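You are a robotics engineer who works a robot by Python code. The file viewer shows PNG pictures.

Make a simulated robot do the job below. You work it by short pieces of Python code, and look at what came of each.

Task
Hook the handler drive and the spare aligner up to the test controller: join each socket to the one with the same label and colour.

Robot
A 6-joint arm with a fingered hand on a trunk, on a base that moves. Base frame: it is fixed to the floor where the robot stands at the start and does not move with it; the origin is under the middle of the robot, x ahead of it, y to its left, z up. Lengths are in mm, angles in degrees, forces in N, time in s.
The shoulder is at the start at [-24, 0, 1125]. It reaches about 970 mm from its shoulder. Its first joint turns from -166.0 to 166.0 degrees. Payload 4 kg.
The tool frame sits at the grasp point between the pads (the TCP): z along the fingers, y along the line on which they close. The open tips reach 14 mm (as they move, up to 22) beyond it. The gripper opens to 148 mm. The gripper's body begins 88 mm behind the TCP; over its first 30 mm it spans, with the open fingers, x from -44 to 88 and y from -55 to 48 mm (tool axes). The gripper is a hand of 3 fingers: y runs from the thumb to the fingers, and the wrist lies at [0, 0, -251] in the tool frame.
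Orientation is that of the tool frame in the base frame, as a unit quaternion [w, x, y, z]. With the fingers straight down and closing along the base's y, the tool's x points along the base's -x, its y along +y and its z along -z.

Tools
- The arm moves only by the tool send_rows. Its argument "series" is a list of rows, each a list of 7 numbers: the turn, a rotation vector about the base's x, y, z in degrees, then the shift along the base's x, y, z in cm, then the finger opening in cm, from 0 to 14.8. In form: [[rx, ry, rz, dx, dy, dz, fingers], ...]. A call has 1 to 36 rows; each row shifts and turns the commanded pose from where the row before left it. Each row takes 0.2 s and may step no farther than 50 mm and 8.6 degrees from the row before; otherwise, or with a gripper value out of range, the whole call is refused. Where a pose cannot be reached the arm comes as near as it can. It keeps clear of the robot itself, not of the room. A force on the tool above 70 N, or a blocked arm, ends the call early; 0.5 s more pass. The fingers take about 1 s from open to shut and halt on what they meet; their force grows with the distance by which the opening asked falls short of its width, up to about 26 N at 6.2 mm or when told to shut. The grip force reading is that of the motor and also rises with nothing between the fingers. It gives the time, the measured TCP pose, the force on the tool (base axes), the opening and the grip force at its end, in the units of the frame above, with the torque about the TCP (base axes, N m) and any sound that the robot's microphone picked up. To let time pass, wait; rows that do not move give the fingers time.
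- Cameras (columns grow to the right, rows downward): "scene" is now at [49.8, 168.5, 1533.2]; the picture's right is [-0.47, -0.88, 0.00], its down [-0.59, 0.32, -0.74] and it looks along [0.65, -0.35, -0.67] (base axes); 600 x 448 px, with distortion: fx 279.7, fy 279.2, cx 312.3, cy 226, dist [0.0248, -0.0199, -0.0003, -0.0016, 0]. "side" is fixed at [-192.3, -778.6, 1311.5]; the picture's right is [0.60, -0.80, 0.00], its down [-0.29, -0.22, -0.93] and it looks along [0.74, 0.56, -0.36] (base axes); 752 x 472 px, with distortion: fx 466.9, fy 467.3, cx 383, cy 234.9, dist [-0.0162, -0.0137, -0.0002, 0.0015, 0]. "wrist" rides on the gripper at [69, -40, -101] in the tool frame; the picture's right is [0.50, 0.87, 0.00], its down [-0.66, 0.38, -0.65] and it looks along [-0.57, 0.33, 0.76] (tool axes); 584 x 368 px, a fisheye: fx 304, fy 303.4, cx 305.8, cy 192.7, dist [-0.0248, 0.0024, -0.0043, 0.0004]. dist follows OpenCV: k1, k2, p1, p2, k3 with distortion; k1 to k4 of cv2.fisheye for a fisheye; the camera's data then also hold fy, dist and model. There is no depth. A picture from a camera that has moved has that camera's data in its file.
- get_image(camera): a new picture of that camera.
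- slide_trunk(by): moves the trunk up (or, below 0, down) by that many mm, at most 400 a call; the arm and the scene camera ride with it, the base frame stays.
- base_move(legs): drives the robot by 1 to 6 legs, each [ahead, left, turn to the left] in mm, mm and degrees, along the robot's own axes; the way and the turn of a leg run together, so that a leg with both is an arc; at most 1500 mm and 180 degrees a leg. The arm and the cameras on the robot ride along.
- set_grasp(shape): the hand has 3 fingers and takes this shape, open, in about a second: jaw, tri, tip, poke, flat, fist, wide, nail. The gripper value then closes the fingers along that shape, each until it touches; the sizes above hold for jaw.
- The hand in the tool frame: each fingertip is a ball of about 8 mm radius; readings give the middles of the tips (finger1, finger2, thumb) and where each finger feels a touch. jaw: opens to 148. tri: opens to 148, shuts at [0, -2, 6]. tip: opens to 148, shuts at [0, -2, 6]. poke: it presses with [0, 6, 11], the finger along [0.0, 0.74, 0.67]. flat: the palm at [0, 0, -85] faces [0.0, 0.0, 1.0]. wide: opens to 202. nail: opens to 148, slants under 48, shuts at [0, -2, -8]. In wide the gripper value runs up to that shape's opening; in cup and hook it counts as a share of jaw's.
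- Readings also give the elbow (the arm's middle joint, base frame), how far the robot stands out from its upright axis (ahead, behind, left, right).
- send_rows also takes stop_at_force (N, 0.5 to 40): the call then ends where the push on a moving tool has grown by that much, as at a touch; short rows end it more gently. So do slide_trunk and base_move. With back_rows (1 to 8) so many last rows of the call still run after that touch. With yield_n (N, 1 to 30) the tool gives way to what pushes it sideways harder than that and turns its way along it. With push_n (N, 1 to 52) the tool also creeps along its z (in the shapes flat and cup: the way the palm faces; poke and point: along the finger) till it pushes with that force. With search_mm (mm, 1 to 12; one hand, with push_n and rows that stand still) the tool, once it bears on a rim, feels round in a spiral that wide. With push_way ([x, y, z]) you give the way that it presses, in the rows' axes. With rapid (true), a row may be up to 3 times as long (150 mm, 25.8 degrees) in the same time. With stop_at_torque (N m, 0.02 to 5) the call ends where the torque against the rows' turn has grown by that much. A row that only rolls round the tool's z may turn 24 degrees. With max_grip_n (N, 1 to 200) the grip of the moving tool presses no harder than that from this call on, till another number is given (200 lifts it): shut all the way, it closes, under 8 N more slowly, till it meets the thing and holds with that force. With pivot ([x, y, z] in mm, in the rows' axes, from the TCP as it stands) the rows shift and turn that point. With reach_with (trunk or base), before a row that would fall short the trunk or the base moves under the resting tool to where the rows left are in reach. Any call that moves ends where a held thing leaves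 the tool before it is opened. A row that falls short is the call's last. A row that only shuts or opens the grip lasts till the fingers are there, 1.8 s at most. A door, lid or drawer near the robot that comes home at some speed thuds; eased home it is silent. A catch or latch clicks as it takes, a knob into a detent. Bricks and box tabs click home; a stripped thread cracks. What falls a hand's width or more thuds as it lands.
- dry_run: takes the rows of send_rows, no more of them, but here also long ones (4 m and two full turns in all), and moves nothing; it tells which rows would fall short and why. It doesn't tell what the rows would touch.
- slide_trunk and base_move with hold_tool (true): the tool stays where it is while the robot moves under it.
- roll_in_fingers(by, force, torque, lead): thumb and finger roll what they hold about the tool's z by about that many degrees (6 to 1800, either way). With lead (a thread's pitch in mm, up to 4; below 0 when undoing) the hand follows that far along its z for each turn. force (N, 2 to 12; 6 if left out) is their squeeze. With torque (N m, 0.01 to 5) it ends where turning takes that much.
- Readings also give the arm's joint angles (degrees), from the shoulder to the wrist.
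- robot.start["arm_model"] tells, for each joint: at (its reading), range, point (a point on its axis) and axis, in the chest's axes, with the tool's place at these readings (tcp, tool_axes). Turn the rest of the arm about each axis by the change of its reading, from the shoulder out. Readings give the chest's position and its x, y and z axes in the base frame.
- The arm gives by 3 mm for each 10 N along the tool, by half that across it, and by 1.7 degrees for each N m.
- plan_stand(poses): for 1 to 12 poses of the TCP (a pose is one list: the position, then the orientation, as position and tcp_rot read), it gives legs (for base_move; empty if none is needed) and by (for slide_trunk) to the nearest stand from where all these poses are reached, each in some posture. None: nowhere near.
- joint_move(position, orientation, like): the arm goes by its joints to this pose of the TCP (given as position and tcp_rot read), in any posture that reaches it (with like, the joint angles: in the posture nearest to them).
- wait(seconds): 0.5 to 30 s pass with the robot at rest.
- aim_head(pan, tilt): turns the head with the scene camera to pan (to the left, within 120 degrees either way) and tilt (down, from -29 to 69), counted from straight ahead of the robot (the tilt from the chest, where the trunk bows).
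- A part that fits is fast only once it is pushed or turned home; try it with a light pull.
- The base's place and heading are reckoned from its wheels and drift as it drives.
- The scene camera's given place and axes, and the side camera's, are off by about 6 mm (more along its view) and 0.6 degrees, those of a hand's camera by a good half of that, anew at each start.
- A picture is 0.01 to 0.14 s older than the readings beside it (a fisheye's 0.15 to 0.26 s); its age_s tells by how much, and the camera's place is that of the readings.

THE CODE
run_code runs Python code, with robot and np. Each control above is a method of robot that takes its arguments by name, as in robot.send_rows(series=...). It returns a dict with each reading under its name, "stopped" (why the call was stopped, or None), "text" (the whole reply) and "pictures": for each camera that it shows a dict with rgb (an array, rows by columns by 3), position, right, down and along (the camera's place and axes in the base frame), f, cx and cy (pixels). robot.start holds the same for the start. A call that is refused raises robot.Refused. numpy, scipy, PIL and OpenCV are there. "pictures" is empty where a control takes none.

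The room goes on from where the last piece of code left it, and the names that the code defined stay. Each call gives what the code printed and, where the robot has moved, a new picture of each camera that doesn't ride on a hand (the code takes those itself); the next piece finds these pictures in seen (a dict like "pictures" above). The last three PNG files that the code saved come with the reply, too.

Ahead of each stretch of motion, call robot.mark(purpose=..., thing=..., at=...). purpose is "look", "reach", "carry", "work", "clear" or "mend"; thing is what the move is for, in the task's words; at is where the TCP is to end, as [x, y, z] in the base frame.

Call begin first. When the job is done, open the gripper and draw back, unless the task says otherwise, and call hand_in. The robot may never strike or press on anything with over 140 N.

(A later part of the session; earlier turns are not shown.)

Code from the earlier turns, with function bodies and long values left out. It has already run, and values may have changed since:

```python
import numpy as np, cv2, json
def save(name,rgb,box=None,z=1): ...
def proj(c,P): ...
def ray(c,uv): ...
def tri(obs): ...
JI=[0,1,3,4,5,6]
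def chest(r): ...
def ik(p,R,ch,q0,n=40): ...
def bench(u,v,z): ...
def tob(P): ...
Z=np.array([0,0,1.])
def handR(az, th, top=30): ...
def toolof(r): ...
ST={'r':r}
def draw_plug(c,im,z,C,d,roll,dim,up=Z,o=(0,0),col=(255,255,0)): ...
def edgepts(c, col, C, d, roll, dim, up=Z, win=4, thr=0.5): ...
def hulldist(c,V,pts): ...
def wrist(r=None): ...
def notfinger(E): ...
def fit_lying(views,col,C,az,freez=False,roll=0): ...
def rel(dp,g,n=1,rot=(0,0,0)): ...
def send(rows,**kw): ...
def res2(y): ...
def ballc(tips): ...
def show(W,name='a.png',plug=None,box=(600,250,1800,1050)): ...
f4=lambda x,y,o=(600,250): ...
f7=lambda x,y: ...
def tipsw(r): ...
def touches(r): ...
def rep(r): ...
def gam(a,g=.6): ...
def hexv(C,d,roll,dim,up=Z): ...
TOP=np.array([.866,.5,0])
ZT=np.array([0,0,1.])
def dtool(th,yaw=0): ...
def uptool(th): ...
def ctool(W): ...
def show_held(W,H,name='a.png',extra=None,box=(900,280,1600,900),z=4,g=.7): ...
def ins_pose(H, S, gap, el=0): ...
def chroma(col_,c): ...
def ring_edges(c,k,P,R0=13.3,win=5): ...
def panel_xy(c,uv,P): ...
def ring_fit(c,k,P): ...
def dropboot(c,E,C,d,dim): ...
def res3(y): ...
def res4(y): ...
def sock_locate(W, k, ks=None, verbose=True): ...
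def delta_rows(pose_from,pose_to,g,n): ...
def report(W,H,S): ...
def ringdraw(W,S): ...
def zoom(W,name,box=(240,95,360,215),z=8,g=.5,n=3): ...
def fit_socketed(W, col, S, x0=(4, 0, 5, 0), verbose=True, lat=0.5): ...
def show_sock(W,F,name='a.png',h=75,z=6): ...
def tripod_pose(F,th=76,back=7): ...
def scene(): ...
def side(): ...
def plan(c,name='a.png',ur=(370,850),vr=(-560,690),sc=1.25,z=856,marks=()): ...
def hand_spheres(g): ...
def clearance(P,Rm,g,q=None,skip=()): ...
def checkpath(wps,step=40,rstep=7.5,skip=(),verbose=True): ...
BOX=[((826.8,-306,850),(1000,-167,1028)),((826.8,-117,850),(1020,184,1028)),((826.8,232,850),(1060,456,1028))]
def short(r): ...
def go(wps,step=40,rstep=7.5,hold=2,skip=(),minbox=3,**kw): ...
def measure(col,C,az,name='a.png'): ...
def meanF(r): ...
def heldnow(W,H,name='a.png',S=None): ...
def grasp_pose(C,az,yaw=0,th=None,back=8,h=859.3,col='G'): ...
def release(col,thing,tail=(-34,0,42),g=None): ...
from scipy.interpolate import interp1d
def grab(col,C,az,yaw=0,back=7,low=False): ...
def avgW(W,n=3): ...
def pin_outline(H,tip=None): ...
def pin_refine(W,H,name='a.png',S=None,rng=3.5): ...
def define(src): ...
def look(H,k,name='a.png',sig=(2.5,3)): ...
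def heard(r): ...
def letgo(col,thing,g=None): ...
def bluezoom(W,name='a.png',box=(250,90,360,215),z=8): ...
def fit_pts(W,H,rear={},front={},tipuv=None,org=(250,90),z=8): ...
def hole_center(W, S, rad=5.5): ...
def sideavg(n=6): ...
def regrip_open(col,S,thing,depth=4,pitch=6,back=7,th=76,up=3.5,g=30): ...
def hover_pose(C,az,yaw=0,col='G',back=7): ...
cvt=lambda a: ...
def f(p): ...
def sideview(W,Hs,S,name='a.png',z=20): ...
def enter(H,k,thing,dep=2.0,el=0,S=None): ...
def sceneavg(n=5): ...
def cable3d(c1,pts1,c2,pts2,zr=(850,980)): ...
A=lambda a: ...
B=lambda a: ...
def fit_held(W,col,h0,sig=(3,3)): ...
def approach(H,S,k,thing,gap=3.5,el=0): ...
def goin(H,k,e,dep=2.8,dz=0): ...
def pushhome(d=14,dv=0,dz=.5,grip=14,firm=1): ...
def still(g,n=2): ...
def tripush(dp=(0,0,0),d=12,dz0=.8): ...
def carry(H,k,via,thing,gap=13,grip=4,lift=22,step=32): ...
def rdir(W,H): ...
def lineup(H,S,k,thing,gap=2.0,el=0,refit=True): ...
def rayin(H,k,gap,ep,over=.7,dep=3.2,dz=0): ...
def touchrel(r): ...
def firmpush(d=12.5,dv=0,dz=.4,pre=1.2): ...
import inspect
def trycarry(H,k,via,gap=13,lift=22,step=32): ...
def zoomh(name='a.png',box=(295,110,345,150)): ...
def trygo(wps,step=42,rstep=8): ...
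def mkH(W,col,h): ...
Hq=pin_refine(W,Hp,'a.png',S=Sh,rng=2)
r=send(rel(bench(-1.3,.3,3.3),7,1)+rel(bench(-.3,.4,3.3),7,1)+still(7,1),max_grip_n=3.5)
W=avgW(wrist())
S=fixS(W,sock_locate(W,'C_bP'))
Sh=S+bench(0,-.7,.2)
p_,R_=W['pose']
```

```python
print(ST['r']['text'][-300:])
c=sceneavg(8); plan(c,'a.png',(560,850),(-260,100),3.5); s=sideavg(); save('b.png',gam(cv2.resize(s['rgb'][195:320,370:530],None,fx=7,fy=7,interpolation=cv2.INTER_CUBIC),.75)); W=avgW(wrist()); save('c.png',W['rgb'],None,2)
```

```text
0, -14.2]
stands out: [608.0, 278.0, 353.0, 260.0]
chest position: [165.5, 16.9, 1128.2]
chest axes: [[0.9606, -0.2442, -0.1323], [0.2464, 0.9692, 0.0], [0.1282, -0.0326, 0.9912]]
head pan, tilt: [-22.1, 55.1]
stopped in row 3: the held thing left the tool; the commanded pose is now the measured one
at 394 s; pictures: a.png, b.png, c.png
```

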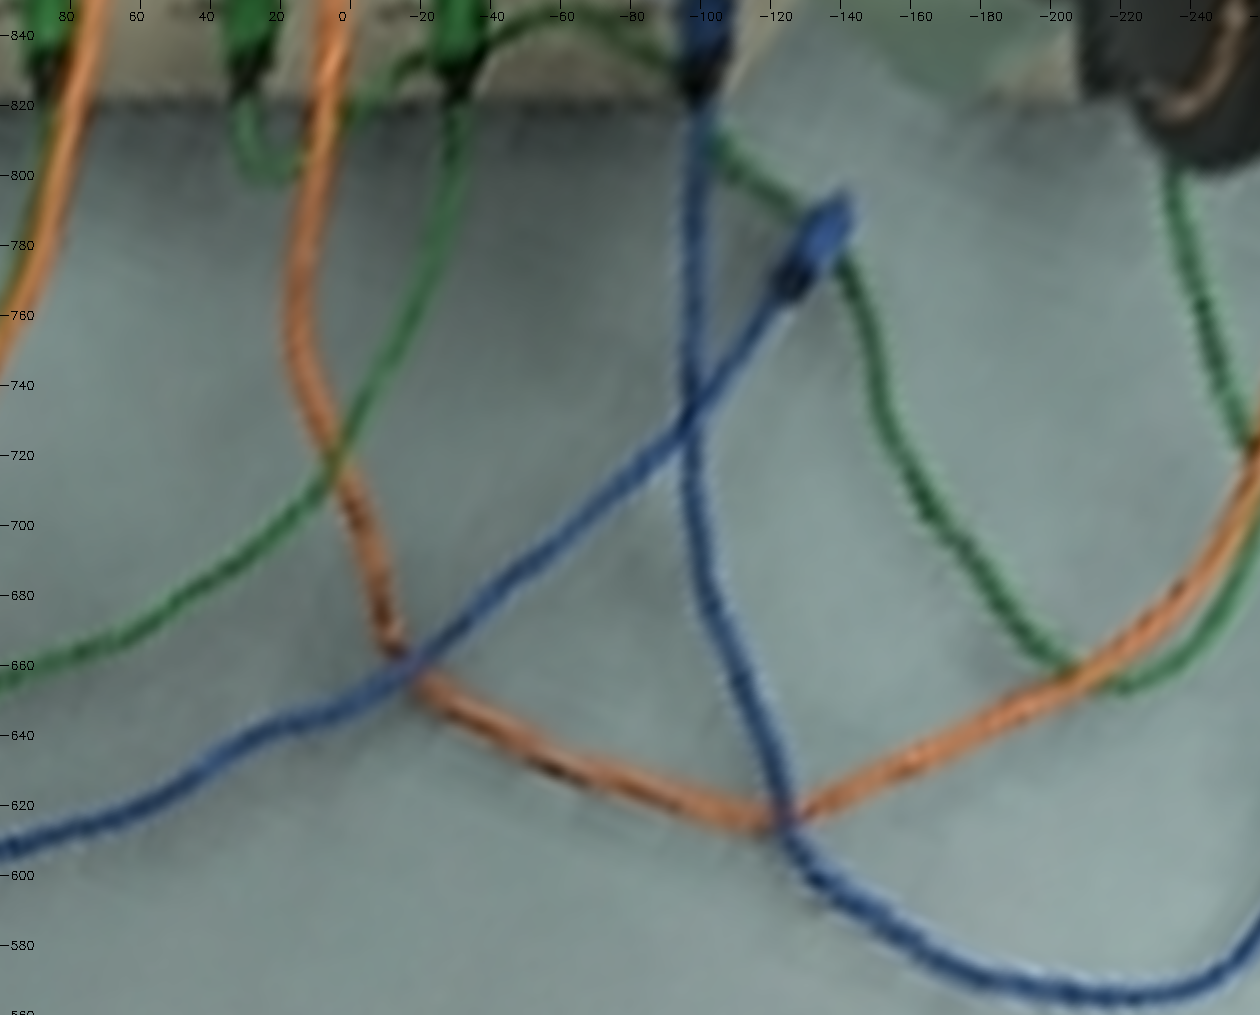

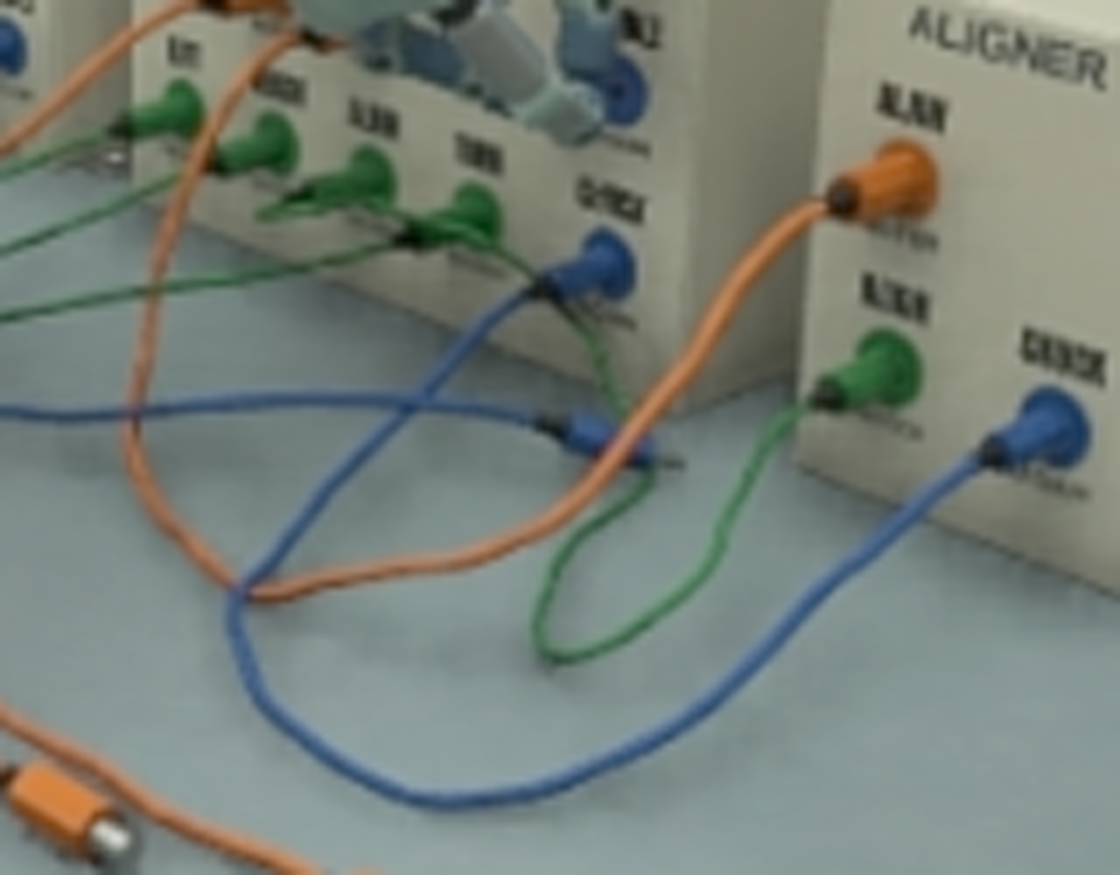

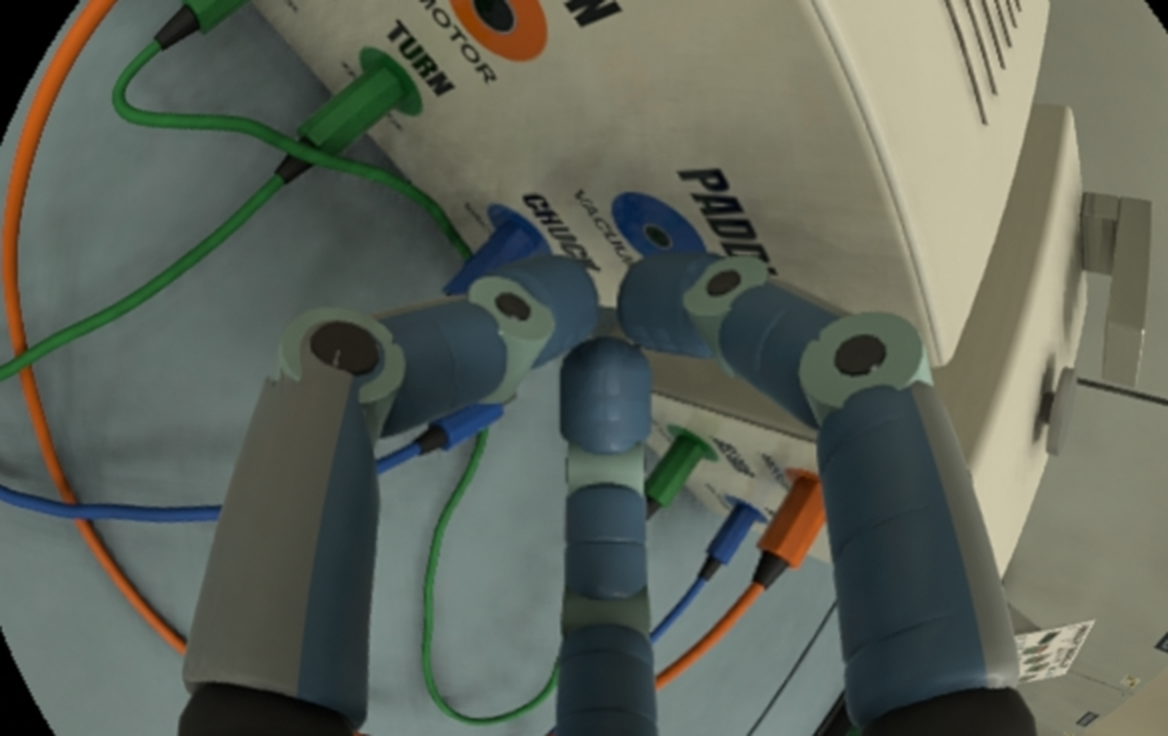

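```python
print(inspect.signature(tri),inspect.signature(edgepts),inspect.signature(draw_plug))
def triang(obs):
    A=np.zeros((3,3)); b=np.zeros(3)
    for cam,uv in obs:
        d=ray(cam,uv)[0]; d=d/np.linalg.norm(d); M=np.eye(3)-np.outer(d,d); w=(cam['f']/np.linalg.norm(cam['position']-bench(760,-120,870)))**2; w=min(w,.4); A+=w*M; b+=w*M@cam['position']
    P=np.linalg.solve(A,b); return P,[np.round(proj(cam,P)[0]-uv,1).tolist() for cam,uv in obs]
save('a.png',gam(cv2.resize(W['rgb'][185:255,175:275],None,fx=10,fy=10,interpolation=cv2.INTER_CUBIC),.7))
save('b.png',gam(cv2.resize(c['rgb'][168:208,335:375],None,fx=22,fy=22,interpolation=cv2.INTER_CUBIC),.7))
save('c.png',gam(cv2.resize(s['rgb'][240:275,425:475],None,fx=22,fy=22,interpolation=cv2.INTER_CUBIC),.7))
```

```text
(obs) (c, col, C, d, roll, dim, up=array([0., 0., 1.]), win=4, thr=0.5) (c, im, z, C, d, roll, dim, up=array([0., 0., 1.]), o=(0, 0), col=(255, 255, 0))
at 394 s; pictures: a.png, b.png, c.png
```

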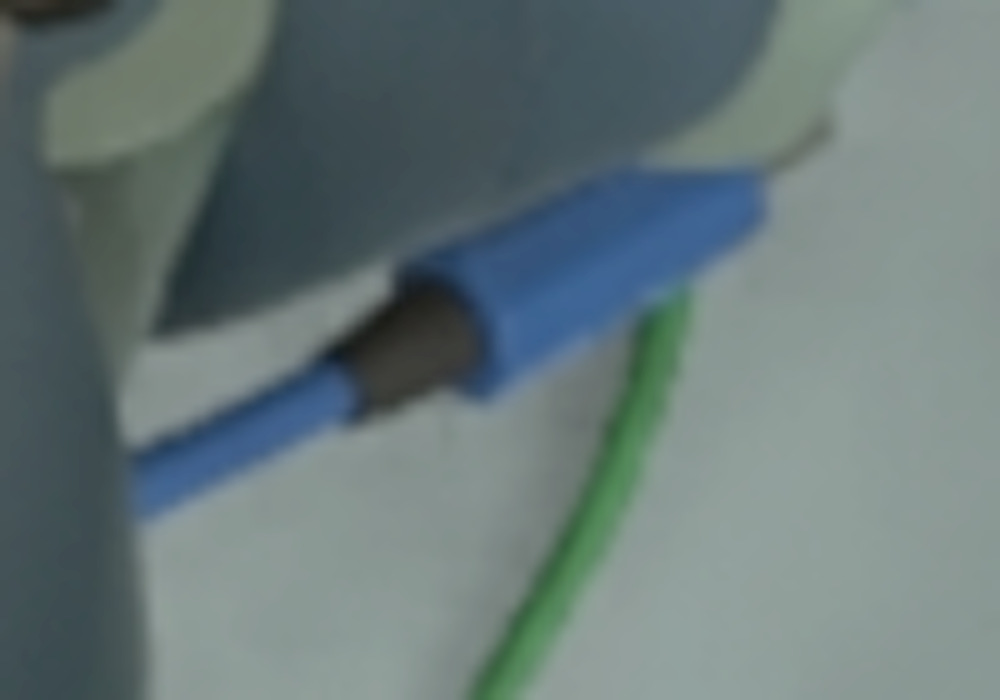

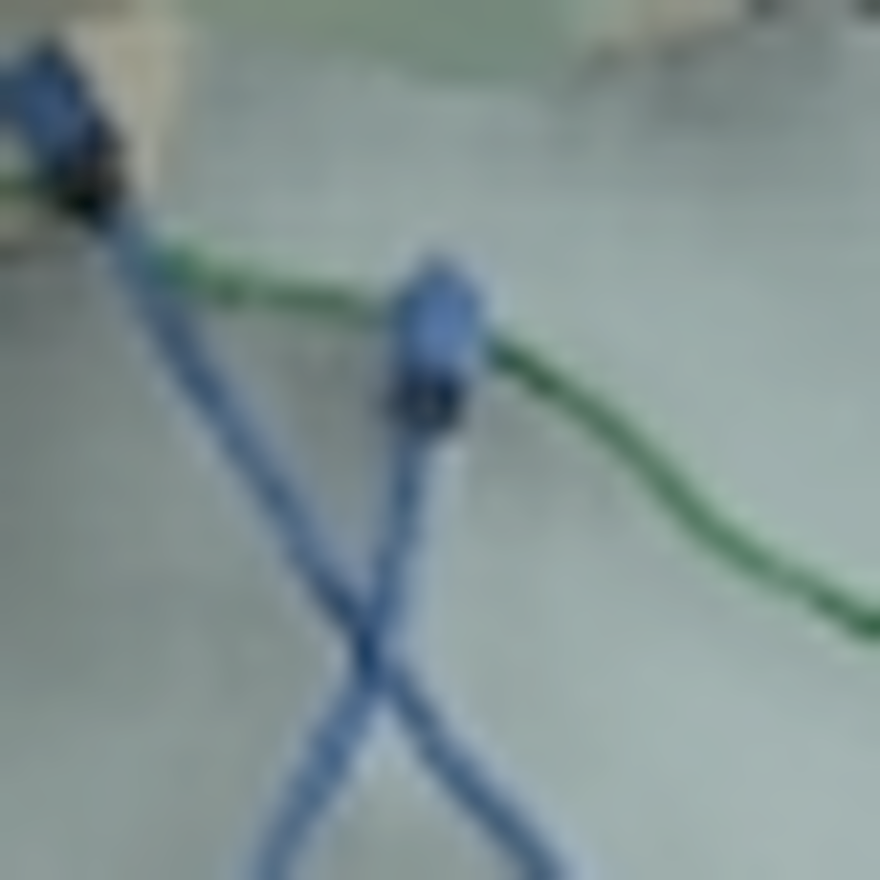

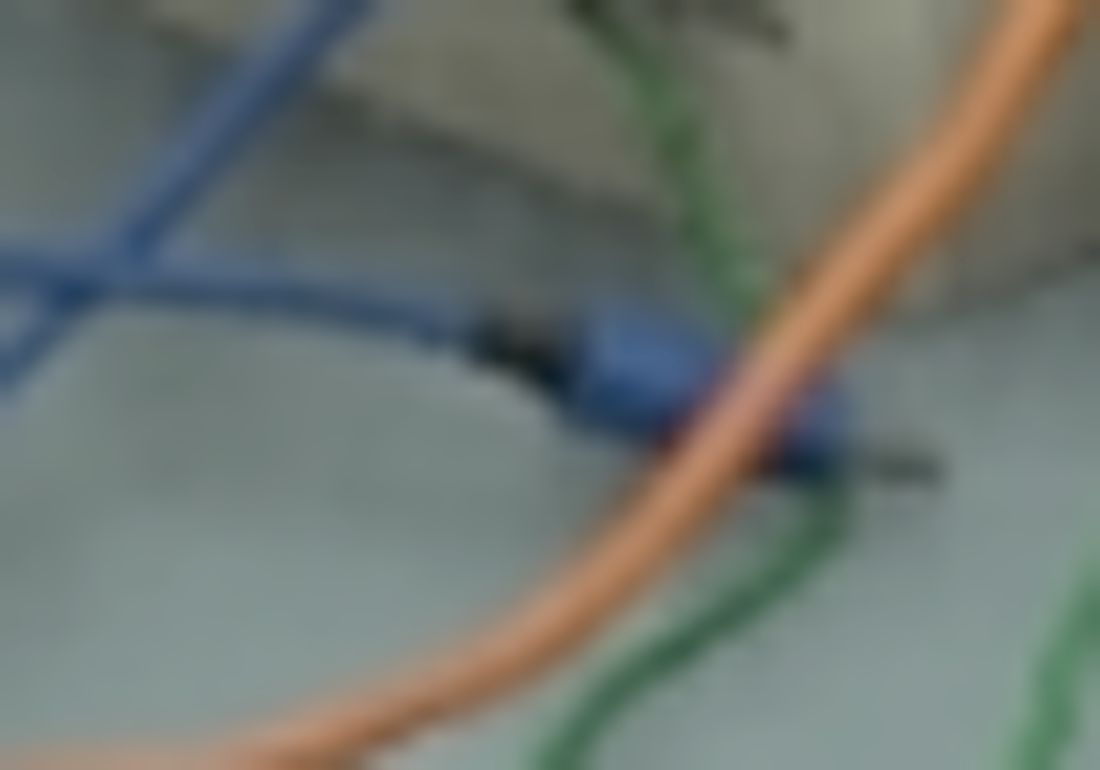

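```python
h_=np.array([.5,.5])
Pb,e1=triang([(W,np.array([209.5,223.8])-h_),(s,np.array([446.6,255.4])-h_),(c,np.array([354.1,187.5])-h_)]); print('boot',tob(Pb),e1)
Pr,e2=triang([(W,np.array([220,218])-h_),(s,np.array([451.3,256.7])-h_)]); print('rear',tob(Pr),e2)
Pt_,e3=triang([(W,np.array([257.2,196])-h_),(s,np.array([467.6,260.8])-h_)]); print('tip',tob(Pt_),e3)
d_=tob(Pt_-Pb); print(np.linalg.norm(d_),np.degrees(np.arctan2(d_[1],d_[0])),np.degrees(np.arcsin(d_[2]/np.linalg.norm(d_))))
# cords: side picture (7x crop from 370,195) against the scene picture
sd=lambda pts:[(370+x/7-.5,195+y/7-.5) for x,y in pts]
def planpx(pts): return proj(c,np.array([bench(850-y/3.5,100-x/3.5,856) for x,y in pts]))
print('B2'); cb2=cable3d(s,sd([(500,415),(450,406),(410,402),(350,399),(280,402),(200,408),(135,412),(60,417),(5,412)]),c,planpx([(780,305),(735,365),(690,425),(600,505),(500,590),(410,668),(330,712),(250,735),(130,808),(0,850)]))
print('B1'); cb1=cable3d(s,sd([(520,298),(470,342),(410,402),(350,470),(290,535),(245,590)]),c,planpx([(700,100),(695,200),(692,420),(700,570),(745,700),(790,820),(830,890)]))
print('O1'); co1=cable3d(s,sd([(800,215),(750,275),(700,350),(650,420),(590,490),(540,528),(450,560),(350,575)]),c,planpx([(790,820),(900,765),(1070,680),(1170,590),(1230,490),(1260,420),(1300,250),(1330,50)]))
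print('G1'); cg1=cable3d(s,sd([(520,265),(570,310),(600,355),(620,405),(645,485),(600,520),(550,580)]),c,planpx([(480,40),(560,15),(640,50),(715,150),(795,205),(845,270),(875,350),(890,430),(940,530),(1040,650)]))
print(BOX)
```

```text
boot [ 753.9 -115.7  869.7] [[0.5, -0.3], [-0.3, -0.1], [0.2, 0.3]]
rear [ 762.5 -122.2  865.5] [[0.8, -0.1], [-0.5, 0.2]]
tip [ 797.3 -144.   852.7] [[0.3, -0.0], [-0.2, 0.1]]
54.519907654527586 -33.14987147435657 -18.11320260803885
B2
[[744.0, -109.0, 873.0]]
[[731.0, -99.0, 876.0]]
[[719.0, -91.0, 878.0]]
[[705.0, -77.0, 879.0]]
[[690.0, -59.0, 876.0]]
[[673.0, -38.0, 872.0]]
[[659.0, -20.0, 868.0]]
[[645.0, 4.0, 862.0]]
[[639.0, 27.0, 858.0]]
B1
[[783.0, -80.0, 896.0]]
[[756.0, -83.0, 888.0]]
[[723.0, -88.0, 876.0]]
[[688.0, -95.0, 864.0]]
[[647.0, -112.0, 859.0]]
[[614.0, -127.0, 856.0]]
O1
[]
[[750.0, -205.0, 950.0]]
[[721.0, -212.0, 934.0]]
[[696.0, -215.0, 920.0]]
[[673.0, -214.0, 903.0]]
[[658.0, -208.0, 893.0]]
[[640.0, -189.0, 881.0]]
[[629.0, -158.0, 868.0]]
G1
[[801.0, -62.0, 900.0]]
[[818.0, -72.0, 881.0]]
[[849.0, -59.0, 852.0], [824.0, -81.0, 865.0]]
[[814.0, -100.0, 854.0]]
[[778.0, -145.0, 850.0]]
[[745.0, -155.0, 850.0]]
[[701.0, -175.0, 850.0]]
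[((826.8, -306, 850), (1000, -167, 1028)), ((826.8, -117, 850), (1020, 184, 1028)), ((826.8, 232, 850), (1060, 456, 1028))]
at 394 s; pictures: none, as the robot has not moved
```

```python
print('O1L'); co2=cable3d(s,sd([(270,55),(225,110),(190,190),(160,280),(143,350),(133,410),(135,460),(160,515),(210,560)]),c,planpx([(345,-100),(335,20),(310,170),(296,330),(335,460),(380,570),(395,650),(450,700),(560,768),(700,808),(790,820)]))
print('G2'); cg2=cable3d(s,sd([(380,245),(300,270),(220,282),(150,291),(70,308),(10,320)]),c,planpx([(458,100),(455,180),(420,300),(335,470),(250,560),(130,635),(0,685)]))
def dense(P,n=8): P=np.array(P); return interp1d(np.arange(len(P)),P,axis=0)(np.linspace(0,len(P)-1,n*len(P)))
OB={'B1':dense(cb1),'O1r':dense(co1),'O1l':dense(co2),'G2':dense(cg2)}
def cabclear(P,Rm,g):
    hs=hand_spheres(g); Cc=tob(hs[:,:3]@Rm.T+P); return {k:round(float((np.linalg.norm(Cc[:,None]-v[None],axis=2)-hs[:,3:4]-2.5).min()),1) for k,v in OB.items()}
for pt in ([705,-77,879],[697,-68,877.5],[690,-59,876]):
    for az_ in(-35,-20,-5):
        for th in(20,32):
            Rm=handR(az_,th); P=bench(*pt)-Z*3-Rm@(-5*TOP+6*ZT); print(pt,az_,th,cabclear(P,Rm,24),{k:round(float(v[0]),1) for k,v in clearance(P,Rm,24).items()})
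```

```text
O1L
[[771.0, 38.0, 959.0]]
[[750.0, 38.0, 942.0]]
[[730.0, 34.0, 918.0]]
[[704.0, 20.0, 893.0]]
[[682.0, 3.0, 878.0]]
[[667.0, -9.0, 862.0]]
[[653.0, -27.0, 854.0], [597.0, -95.0, 894.0]]
[[637.0, -59.0, 850.0], [627.0, -71.0, 857.0], [624.0, -75.0, 860.0]]
[[618.0, -106.0, 857.0]]
G2
[[780.0, -13.0, 898.0]]
[[746.0, -8.0, 895.0]]
[[718.0, 3.0, 894.0]]
[[694.0, 14.0, 893.0]]
[[674.0, 35.0, 886.0]]
[[663.0, 55.0, 878.0]]
[705, -77, 879] -35 20 {'B1': -4.2, 'O1r': 64.3, 'O1l': 25.4, 'G2': 16.0} {'box': 56.6, 'table': 14.3, 'plug': 40.9}
[705, -77, 879] -35 32 {'B1': -2.6, 'O1r': 62.6, 'O1l': 16.7, 'G2': 11.5} {'box': 77.6, 'table': 13.4, 'plug': 45.9}
[705, -77, 879] -20 20 {'B1': -5.6, 'O1r': 55.8, 'O1l': 25.7, 'G2': 24.2} {'box': 71.8, 'table': 14.3, 'plug': 35.1}
[705, -77, 879] -20 32 {'B1': -5.2, 'O1r': 50.7, 'O1l': 18.1, 'G2': 22.0} {'box': 84.9, 'table': 13.4, 'plug': 41.7}
[705, -77, 879] -5 20 {'B1': -5.8, 'O1r': 52.8, 'O1l': 29.5, 'G2': 35.7} {'box': 69.4, 'table': 14.3, 'plug': 32.3}
[705, -77, 879] -5 32 {'B1': -6.8, 'O1r': 44.8, 'O1l': 25.1, 'G2': 36.4} {'box': 83.2, 'table': 13.4, 'plug': 39.9}
[697, -68, 877.5] -35 20 {'B1': -1.0, 'O1r': 69.1, 'O1l': 16.9, 'G2': 11.6} {'box': 64.6, 'table': 12.8, 'plug': 46.3}
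[697, -68, 877.5] -35 32 {'B1': 3.9, 'O1r': 68.4, 'O1l': 8.3, 'G2': 6.7} {'box': 85.6, 'table': 11.9, 'plug': 52.4}
[697, -68, 877.5] -20 20 {'B1': 2.1, 'O1r': 59.3, 'O1l': 17.8, 'G2': 19.7} {'box': 79.8, 'table': 12.8, 'plug': 41.4}
[697, -68, 877.5] -20 32 {'B1': 2.4, 'O1r': 55.6, 'O1l': 12.1, 'G2': 18.8} {'box': 92.9, 'table': 11.9, 'plug': 49.1}
[697, -68, 877.5] -5 20 {'B1': -0.0, 'O1r': 53.7, 'O1l': 21.7, 'G2': 32.3} {'box': 77.4, 'table': 12.8, 'plug': 40.2}
[697, -68, 877.5] -5 32 {'B1': -0.7, 'O1r': 46.9, 'O1l': 18.3, 'G2': 34.1} {'box': 91.2, 'table': 11.9, 'plug': 48.3}
[690, -59, 876] -35 20 {'B1': 7.7, 'O1r': 75.5, 'O1l': 9.5, 'G2': 6.9} {'box': 71.6, 'table': 11.3, 'plug': 48.7}
[690, -59, 876] -35 32 {'B1': 11.6, 'O1r': 75.5, 'O1l': 2.6, 'G2': 3.1} {'box': 92.6, 'table': 10.4, 'plug': 57.6}
[690, -59, 876] -20 20 {'B1': 11.6, 'O1r': 64.7, 'O1l': 10.6, 'G2': 17.4} {'box': 86.8, 'table': 11.3, 'plug': 48.5}
[690, -59, 876] -20 32 {'B1': 12.0, 'O1r': 62.3, 'O1l': 6.5, 'G2': 17.6} {'box': 99.9, 'table': 10.4, 'plug': 56.8}
[690, -59, 876] -5 20 {'B1': 8.9, 'O1r': 56.9, 'O1l': 14.2, 'G2': 29.7} {'box': 84.4, 'table': 11.3, 'plug': 48.5}
[690, -59, 876] -5 32 {'B1': 8.0, 'O1r': 51.5, 'O1l': 11.3, 'G2': 32.2} {'box': 98.2, 'table': 10.4, 'plug': 56.8}
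at 394 s; pictures: none, as the robot has not moved
```

```python
pt=bench(692,-61.5,876.5); Rc=handR(-25,26); Pc=pt-Z*3-Rc@(-5*TOP+6*ZT); g=24
robot.mark(purpose='mend',thing='cord of the fallen blue PADDLE plug',at=[float(a) for a in Pc])
wps=[(bench(745,-72,962),handR(-10,38),g),(Pc+Z*28,Rc,g)]
if trygo(wps,36,7):
    r=go(wps,step=36,rstep=7); W=avgW(wrist()); ST['W']=W; im=cv2.resize(W['rgb'],None,fx=2,fy=2,interpolation=cv2.INTER_CUBIC)
    for q in proj(W,np.array([bench(*a) for a in dense(cb2,3)])): cv2.circle(im,tuple(((q+.5)*2).astype(int).tolist()),2,(255,255,0),-1)
    save('a.png',im); rep(r)
```

```text
JOINT WARNING
 [[ 15.2  22.5 118.4 -35.5 -13.6  88.9   0.    2.6]
 [ 14.   20.7 121.  -30.1  -8.9  87.2   0.    5.5]
 [ 12.7  20.3 122.5 -12.1  -5.2  73.9   0.   18. ]
 [ 11.4  20.8 123.3  36.1  -3.2  30.7   0.   48.1]
 [ 10.2  22.3 123.   91.8  -4.4 -20.1   0.   55.7]
 [  9.7  23.4 122.4 105.8  -5.6 -31.8   0.   13.9]]
False every row is in reach
fingertips at the last pose, as now be
at 394 s; pictures: scene, side
```

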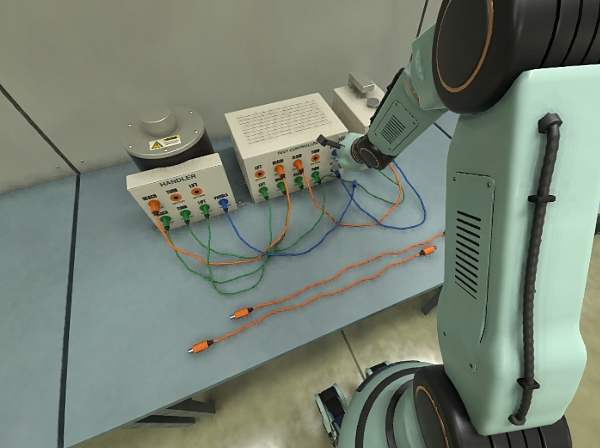

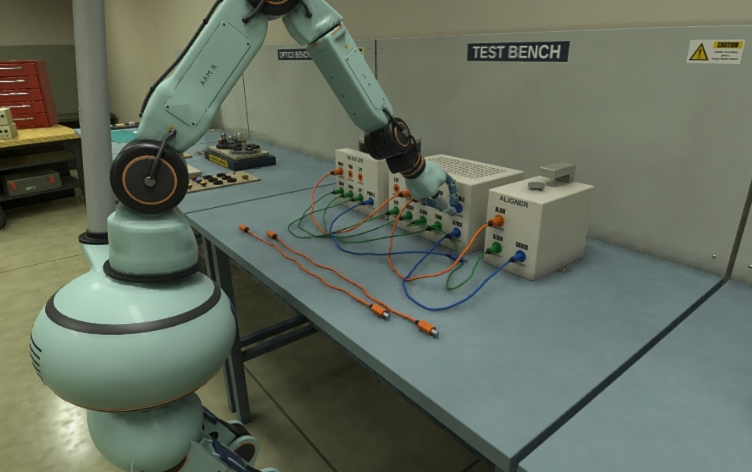

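```python
q0=np.array(ST['r']['joint angles'])[JI]; ch=chest(ST['r'])
for pt_ in ([697,-68,877.5],[693,-63,876.7],[690,-59,876]):
    for az_ in(-28,-20,-10):
        for th in(38,44):
            Rm=handR(az_,th); P=bench(*pt_)-Z*3-Rm@(-5*TOP+6*ZT); q,_=ik(P,Rm,ch,q0); q2,_=ik(P+Z*100,Rm,ch,q); print(pt_,az_,th,cabclear(P,Rm,22),round(clearance(P,Rm,22)['table'][0],1),q[3:5].round(),q2[3:5].round())
```

```text
[697, -68, 877.5] -28 38 {'B1': 4.3, 'O1r': 61.7, 'O1l': 6.2, 'G2': 11.2} 11.7 [ 30. -24.] [ 63. -13.]
[697, -68, 877.5] -28 44 {'B1': 3.9, 'O1r': 60.8, 'O1l': 2.1, 'G2': 11.7} 11.4 [ 26. -34.] [ 42. -21.]
[697, -68, 877.5] -20 38 {'B1': 2.5, 'O1r': 54.3, 'O1l': 9.8, 'G2': 19.3} 11.7 [ 11. -24.] [29. -9.]
[697, -68, 877.5] -20 44 {'B1': 2.1, 'O1r': 52.9, 'O1l': 7.1, 'G2': 20.1} 11.4 [ 10. -35.] [ 17. -19.]
[697, -68, 877.5] -10 38 {'B1': 0.5, 'O1r': 46.9, 'O1l': 14.1, 'G2': 30.4} 11.7 [-11. -24.] [-31. -10.]
[697, -68, 877.5] -10 44 {'B1': 0.2, 'O1r': 44.7, 'O1l': 11.5, 'G2': 31.4} 11.4 [ -9. -35.] [-16. -20.]
[693, -63, 876.7] -28 38 {'B1': 9.7, 'O1r': 65.9, 'O1l': 3.8, 'G2': 10.3} 10.9 [ 30. -25.] [ 62. -13.]
[693, -63, 876.7] -28 44 {'B1': 9.3, 'O1r': 65.3, 'O1l': 0.8, 'G2': 10.8} 10.6 [ 26. -35.] [ 42. -22.]
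[693, -63, 876.7] -20 38 {'B1': 7.9, 'O1r': 58.1, 'O1l': 6.5, 'G2': 18.7} 10.9 [ 12. -24.] [ 30. -10.]
[693, -63, 876.7] -20 44 {'B1': 7.6, 'O1r': 57.0, 'O1l': 3.8, 'G2': 19.3} 10.6 [ 11. -35.] [ 18. -20.]
[693, -63, 876.7] -10 38 {'B1': 5.6, 'O1r': 50.0, 'O1l': 11.2, 'G2': 29.8} 10.9 [-10. -25.] [-27. -10.]
[693, -63, 876.7] -10 44 {'B1': 5.1, 'O1r': 48.1, 'O1l': 9.3, 'G2': 30.7} 10.6 [ -8. -36.] [-14. -20.]
[690, -59, 876] -28 38 {'B1': 14.1, 'O1r': 69.5, 'O1l': 1.1, 'G2': 9.7} 10.2 [ 30. -25.] [ 62. -14.]
[690, -59, 876] -28 44 {'B1': 13.8, 'O1r': 69.0, 'O1l': -1.9, 'G2': 10.1} 9.9 [ 27. -36.] [ 43. -22.]
[690, -59, 876] -20 38 {'B1': 12.2, 'O1r': 61.5, 'O1l': 5.0, 'G2': 18.0} 10.2 [ 13. -25.] [ 31. -10.]
[690, -59, 876] -20 44 {'B1': 11.9, 'O1r': 60.5, 'O1l': 2.5, 'G2': 18.6} 9.9 [ 12. -36.] [ 19. -20.]
[690, -59, 876] -10 38 {'B1': 9.6, 'O1r': 52.9, 'O1l': 8.0, 'G2': 29.0} 10.2 [ -9. -25.] [-24. -10.]
[690, -59, 876] -10 44 {'B1': 9.0, 'O1r': 51.2, 'O1l': 6.0, 'G2': 30.0} 9.9 [ -7. -36.] [-13. -20.]
at 394 s; pictures: none, as the robot has not moved
```

```python
pt=bench(694,-64,877); Rc=handR(-20,42); Pc=pt-Z*3-Rc@(-5*TOP+6*ZT); g=22
robot.mark(purpose='mend',thing='cord of the fallen blue PADDLE plug',at=[float(a) for a in Pc])
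wps=[(bench(745,-72,958),handR(-10,44),g),(Pc+Z*28,Rc,g)]
if trygo(wps,36,7):
    r=go(wps,step=36,rstep=7); W=avgW(wrist()); ST['W']=W; im=cv2.resize(W['rgb'],None,fx=2,fy=2,interpolation=cv2.INTER_CUBIC)
    for q in proj(W,np.array([bench(*a) for a in dense(cb2,3)])): cv2.circle(im,tuple(((q+.5)*2).astype(int).tolist()),2,(255,255,0),-1)
    save('a.png',im); rep(r); print(tob(Pc+Z*28),tob(W['pose'][0]))
```

```text
True every row is in reach
fingertips at the last pose, as now be
5 rows {'box': (26.8, 'row', 0, np.int64(3)), 'table': (39.0, 'row', 4, np.int64(10)), 'plug': (52.2, 'row', 0, np.int64(10), 'C_bC')} J4 -29.0 12.0 J5 -17.0 J6 57.0 82.0 maxstep 14.0
t 395.1 TCP [692.3 -61.7 908.4] F [ 0.7 -0.6 -0.3] gap 23.1 grip 0.0 ['mean force: [-0.04, -0.39, -0.12]'] 
  tips [[709.2, -67.7, 915.8], [684.5, -75.7, 897.9], [695.6, -45.3, 897.9]] touch rel [None, None, None]
[693.7 -63.9 909.8] [692.7 -62.7 908.4]
at 395 s; pictures: scene, side, a.png
```

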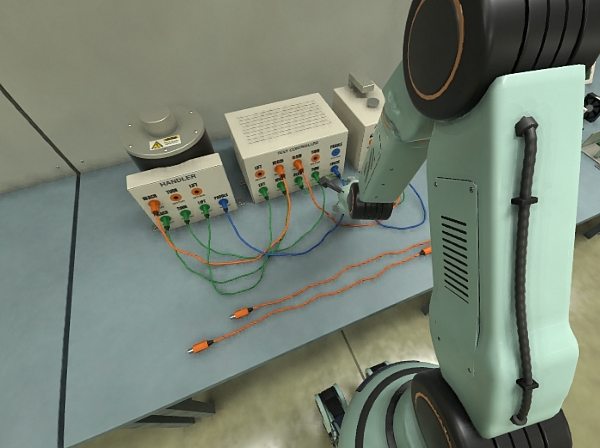

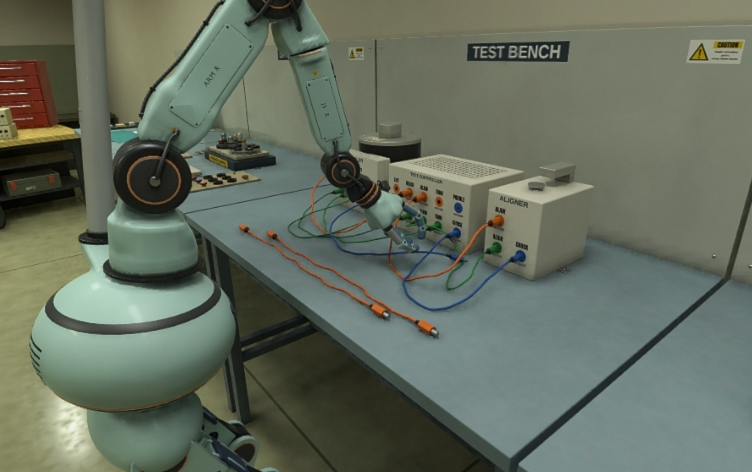

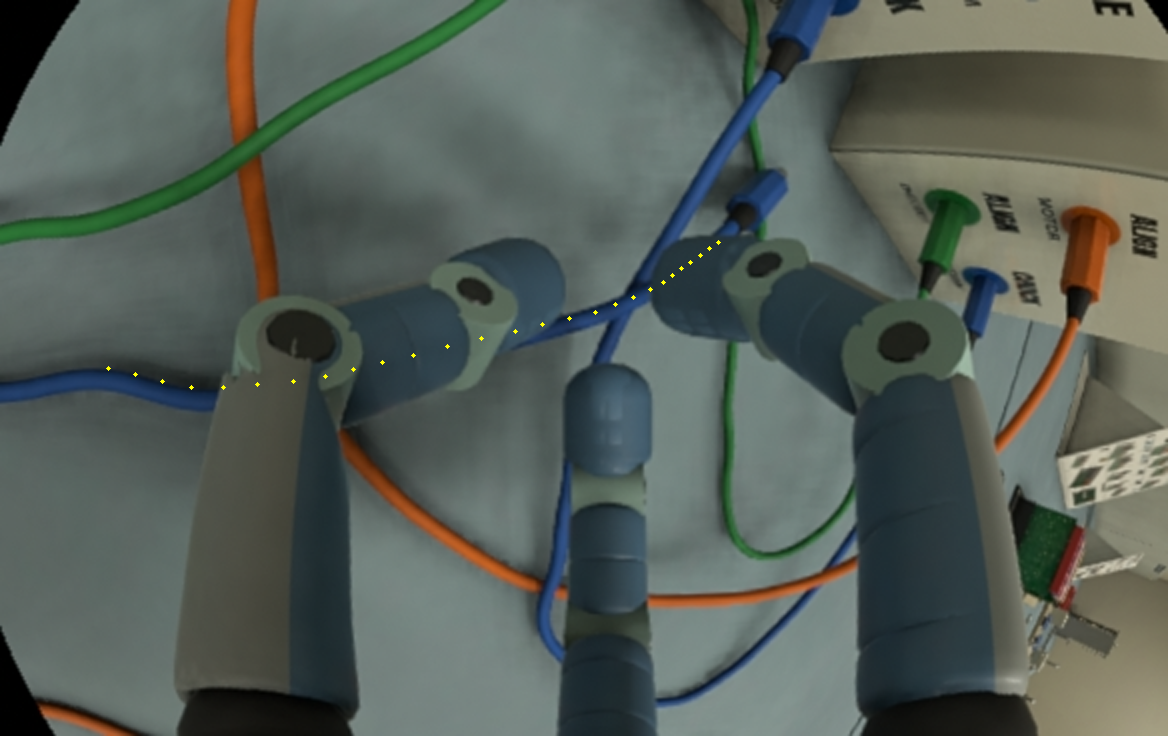

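```python
import inspect
r=ST['r']; print(r['text']); print(tob(Pc), tob(toolof(r)[0]))
print({k:v.shape for k,v in OB.items()})
W=avgW(wrist()); ST['W']=W
save('a.png',W['rgb'],None,2)
c=sceneavg(); save('b.png',c['rgb'],None,2)
```

```text
time: 395.1
position: [657.3, -226.0, 908.4]
tcp_rot: [0.19, 0.933, -0.033, 0.304]
contact_force: [0.5, -0.7, -0.3]
mean force: [-0.04, -0.39, -0.12]
torque: [0.01, 0.01, -0.01]
finger_gap: 23.1
grasp_force: 0.0
shape: tip
fingertips: [[15.9, 8.9, 6.5], [-15.6, 9.3, 6.1], [0.5, -18.8, 6.1]]
joint angles: [9.4, 25.1, 0.0, 133.2, 13.3, -27.9, 56.9]
elbow: [411.8, -76.9, 1420.6]
joints allow a turn about the tool's z of: [110.0, -230.0]
trunk travel left (down, up): [-275.0, 42.0]
robot x, y, heading: [218.3, 7.0, -14.2]
stands out: [517.0, 278.0, 353.0, 260.0]
chest position: [165.4, 17.0, 1128.2]
chest axes: [[0.9607, -0.2443, -0.1322], [0.2464, 0.9692, -0.0001], [0.1281, -0.0325, 0.9912]]
head pan, tilt: [-22.1, 55.1]
[693.7 -63.9 881.8] [692.3 -61.7 908.4]
{'B1': (48, 3), 'O1r': (56, 3), 'O1l': (72, 3), 'G2': (48, 3)}
at 395 s; pictures: a.png, b.png
```

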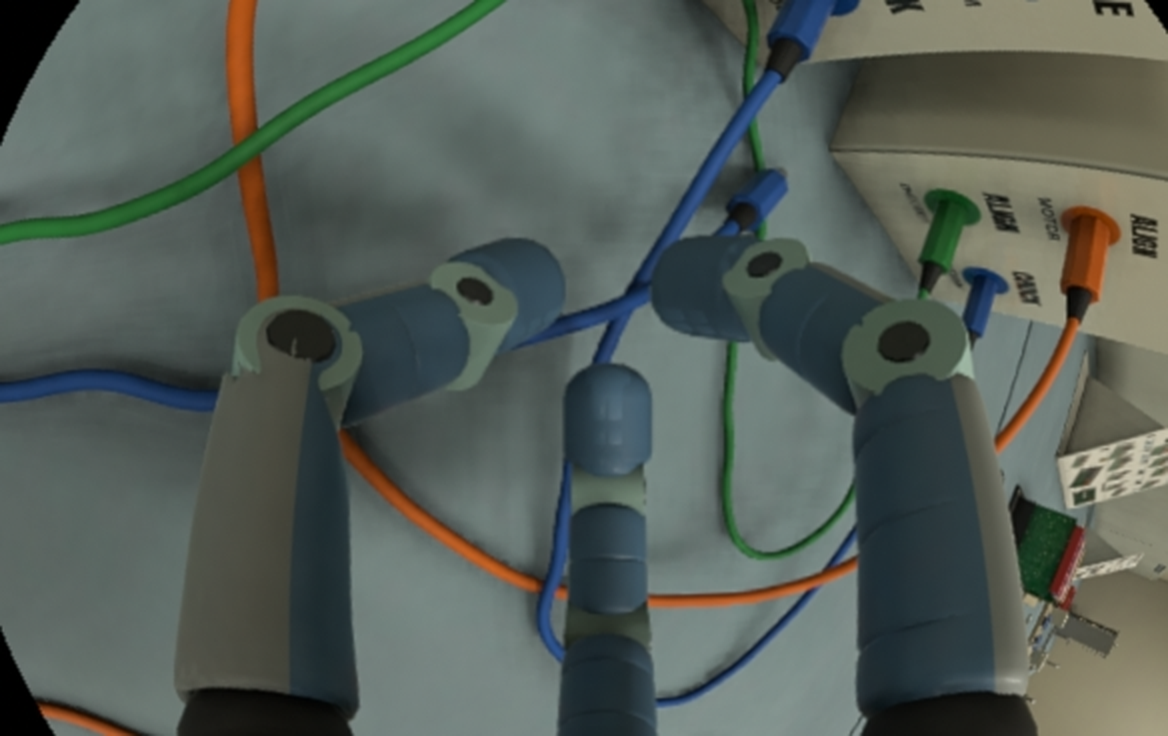

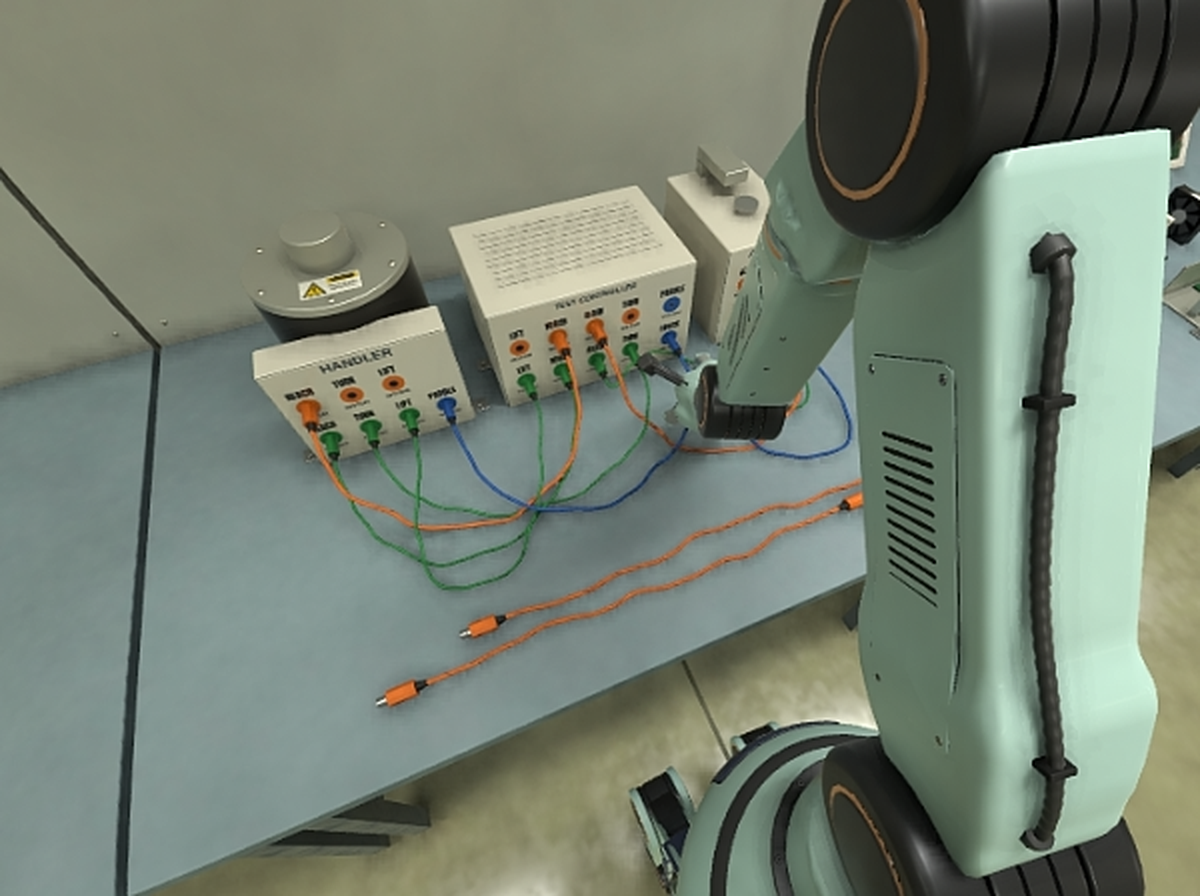

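```python
Pc2=Pc+bench(-.7,-.7,0)
print(cabclear(Pc2,Rc,22))
robot.mark(purpose='mend',thing='blue PADDLE lead',at=[float(a) for a in Pc2])
p0,R0=toolof(ST['r']); d=Pc2-p0
r=send(rel(d*.4,22)+rel(d*.35,22)+rel(d*.25,22)+still(22,2)); rep(r)
W=avgW(wrist()); ST['W']=W
im=cv2.resize(W['rgb'],None,fx=2,fy=2,interpolation=cv2.INTER_CUBIC)
cord=np.array([(744,-109,873),(719,-91,878),(705,-77,879),(690,-59,876),(673,-38,872),(659,-20,868)],float)
for q in proj(W,np.array([bench(*a) for a in cord])): cv2.circle(im,(int(q[0]*2),int(q[1]*2)),3,(255,255,0),-1)
save('a.png',im)
save('b.png',gam(W['rgb'],.6),(220,70,400,250),5)
```

```text
{'B1': 6.2, 'O1r': 55.9, 'O1l': 5.9, 'G2': 20.1}
t 396.2 TCP [695.7 -67.1 882.1] F [ 0.9 -0.2  0.3] gap 23.1 grip 0.1 ['mean force: [0.01, 0.24, -0.11]'] 
  tips [[712.6, -73.0, 889.5], [687.9, -81.1, 871.6], [699.0, -50.7, 871.6]] touch rel [None, None, None]
at 396 s; pictures: scene, side, a.png, b.png
```

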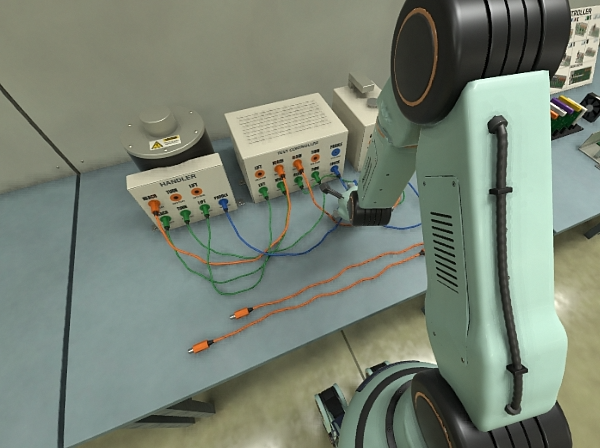

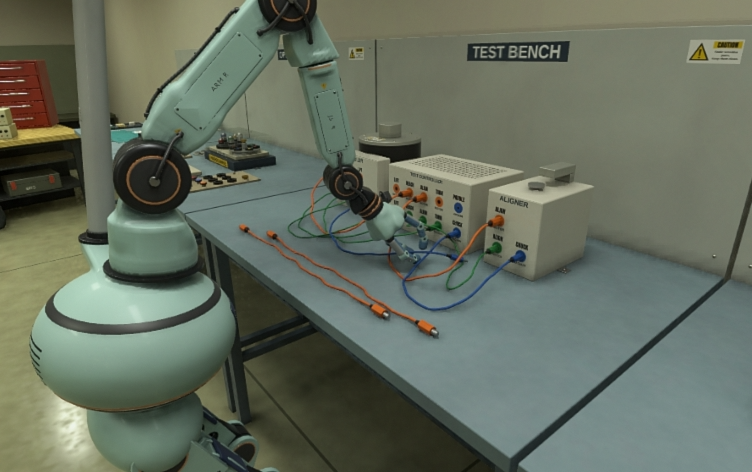

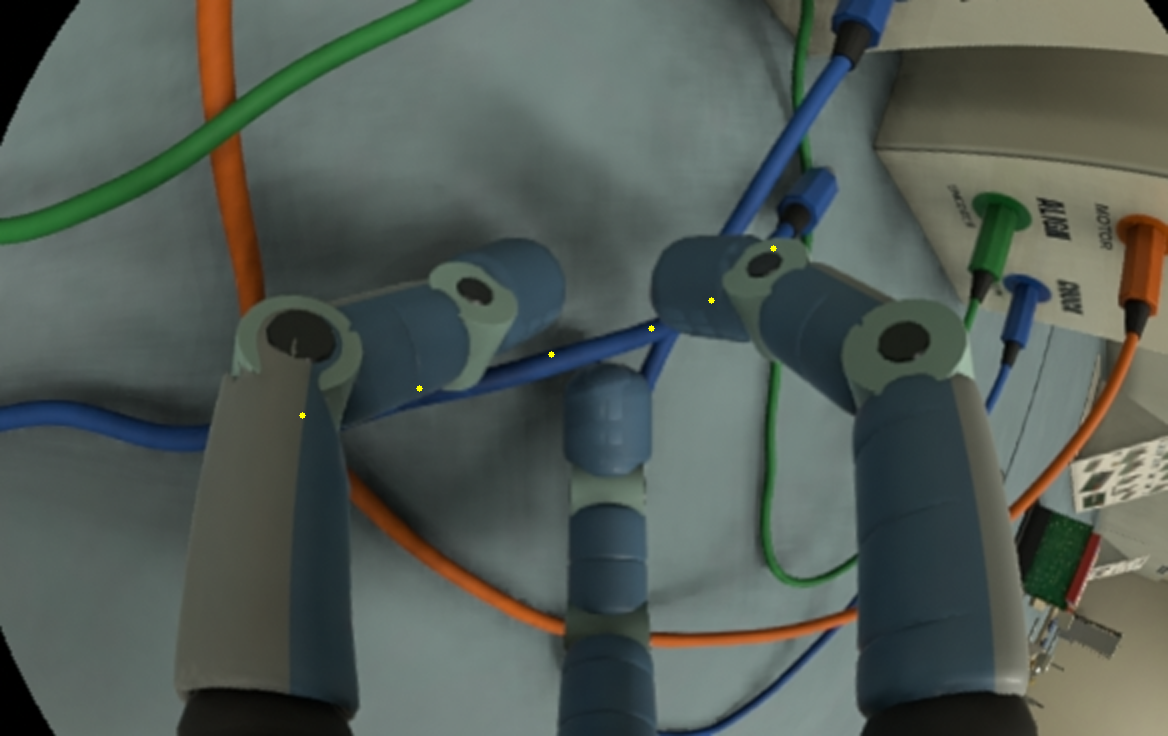

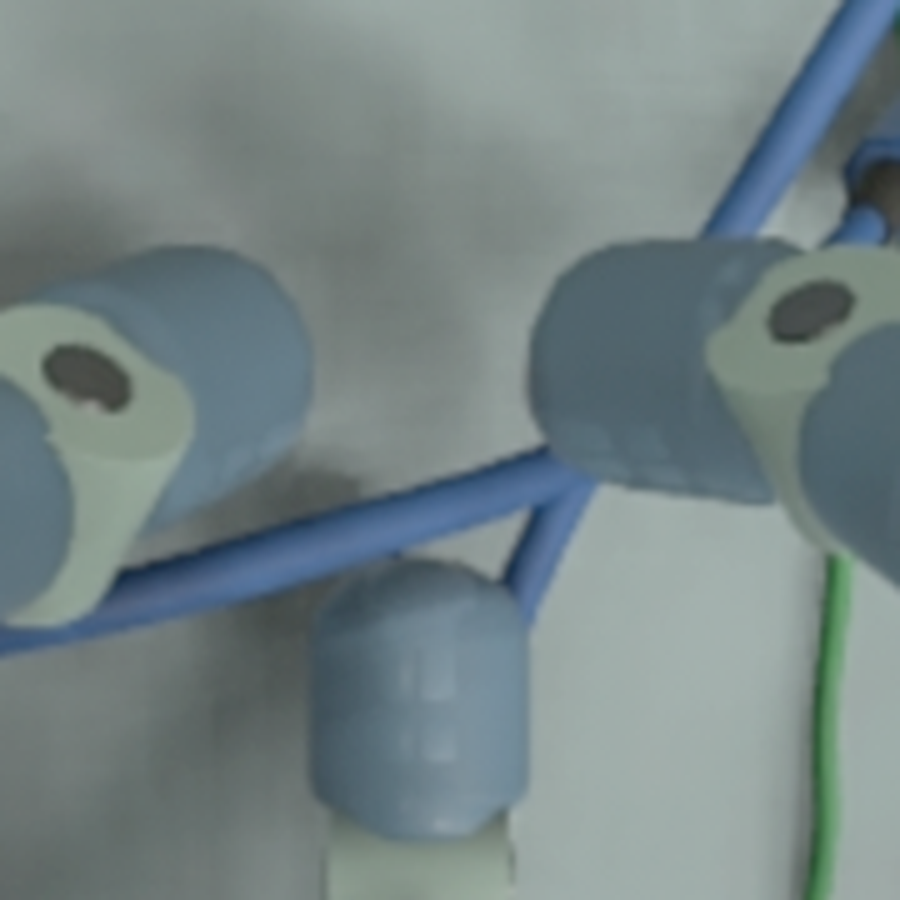

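```python
r=send(rel(-Z*1.5,0)+rel(-Z*1.0,0)+still(0,3),max_grip_n=6); rep(r)
W=avgW(wrist()); ST['W']=W
save('a.png',W['rgb'],None,2)
save('b.png',gam(W['rgb'],.6),(220,70,400,250),5)
```

```text
t 397.7 TCP [694.6 -66.1 880.5] F [-0.   0.2  0.6] gap 0.2 grip 5.4 ['mean force: [-0.12, 0.27, 0.38]'] 
  tips [[706.3, -70.2, 879.1], [691.5, -75.4, 869.5], [698.4, -60.2, 872.7]] touch rel [None, None, None]
at 398 s; pictures: scene, side, a.png, b.png
```

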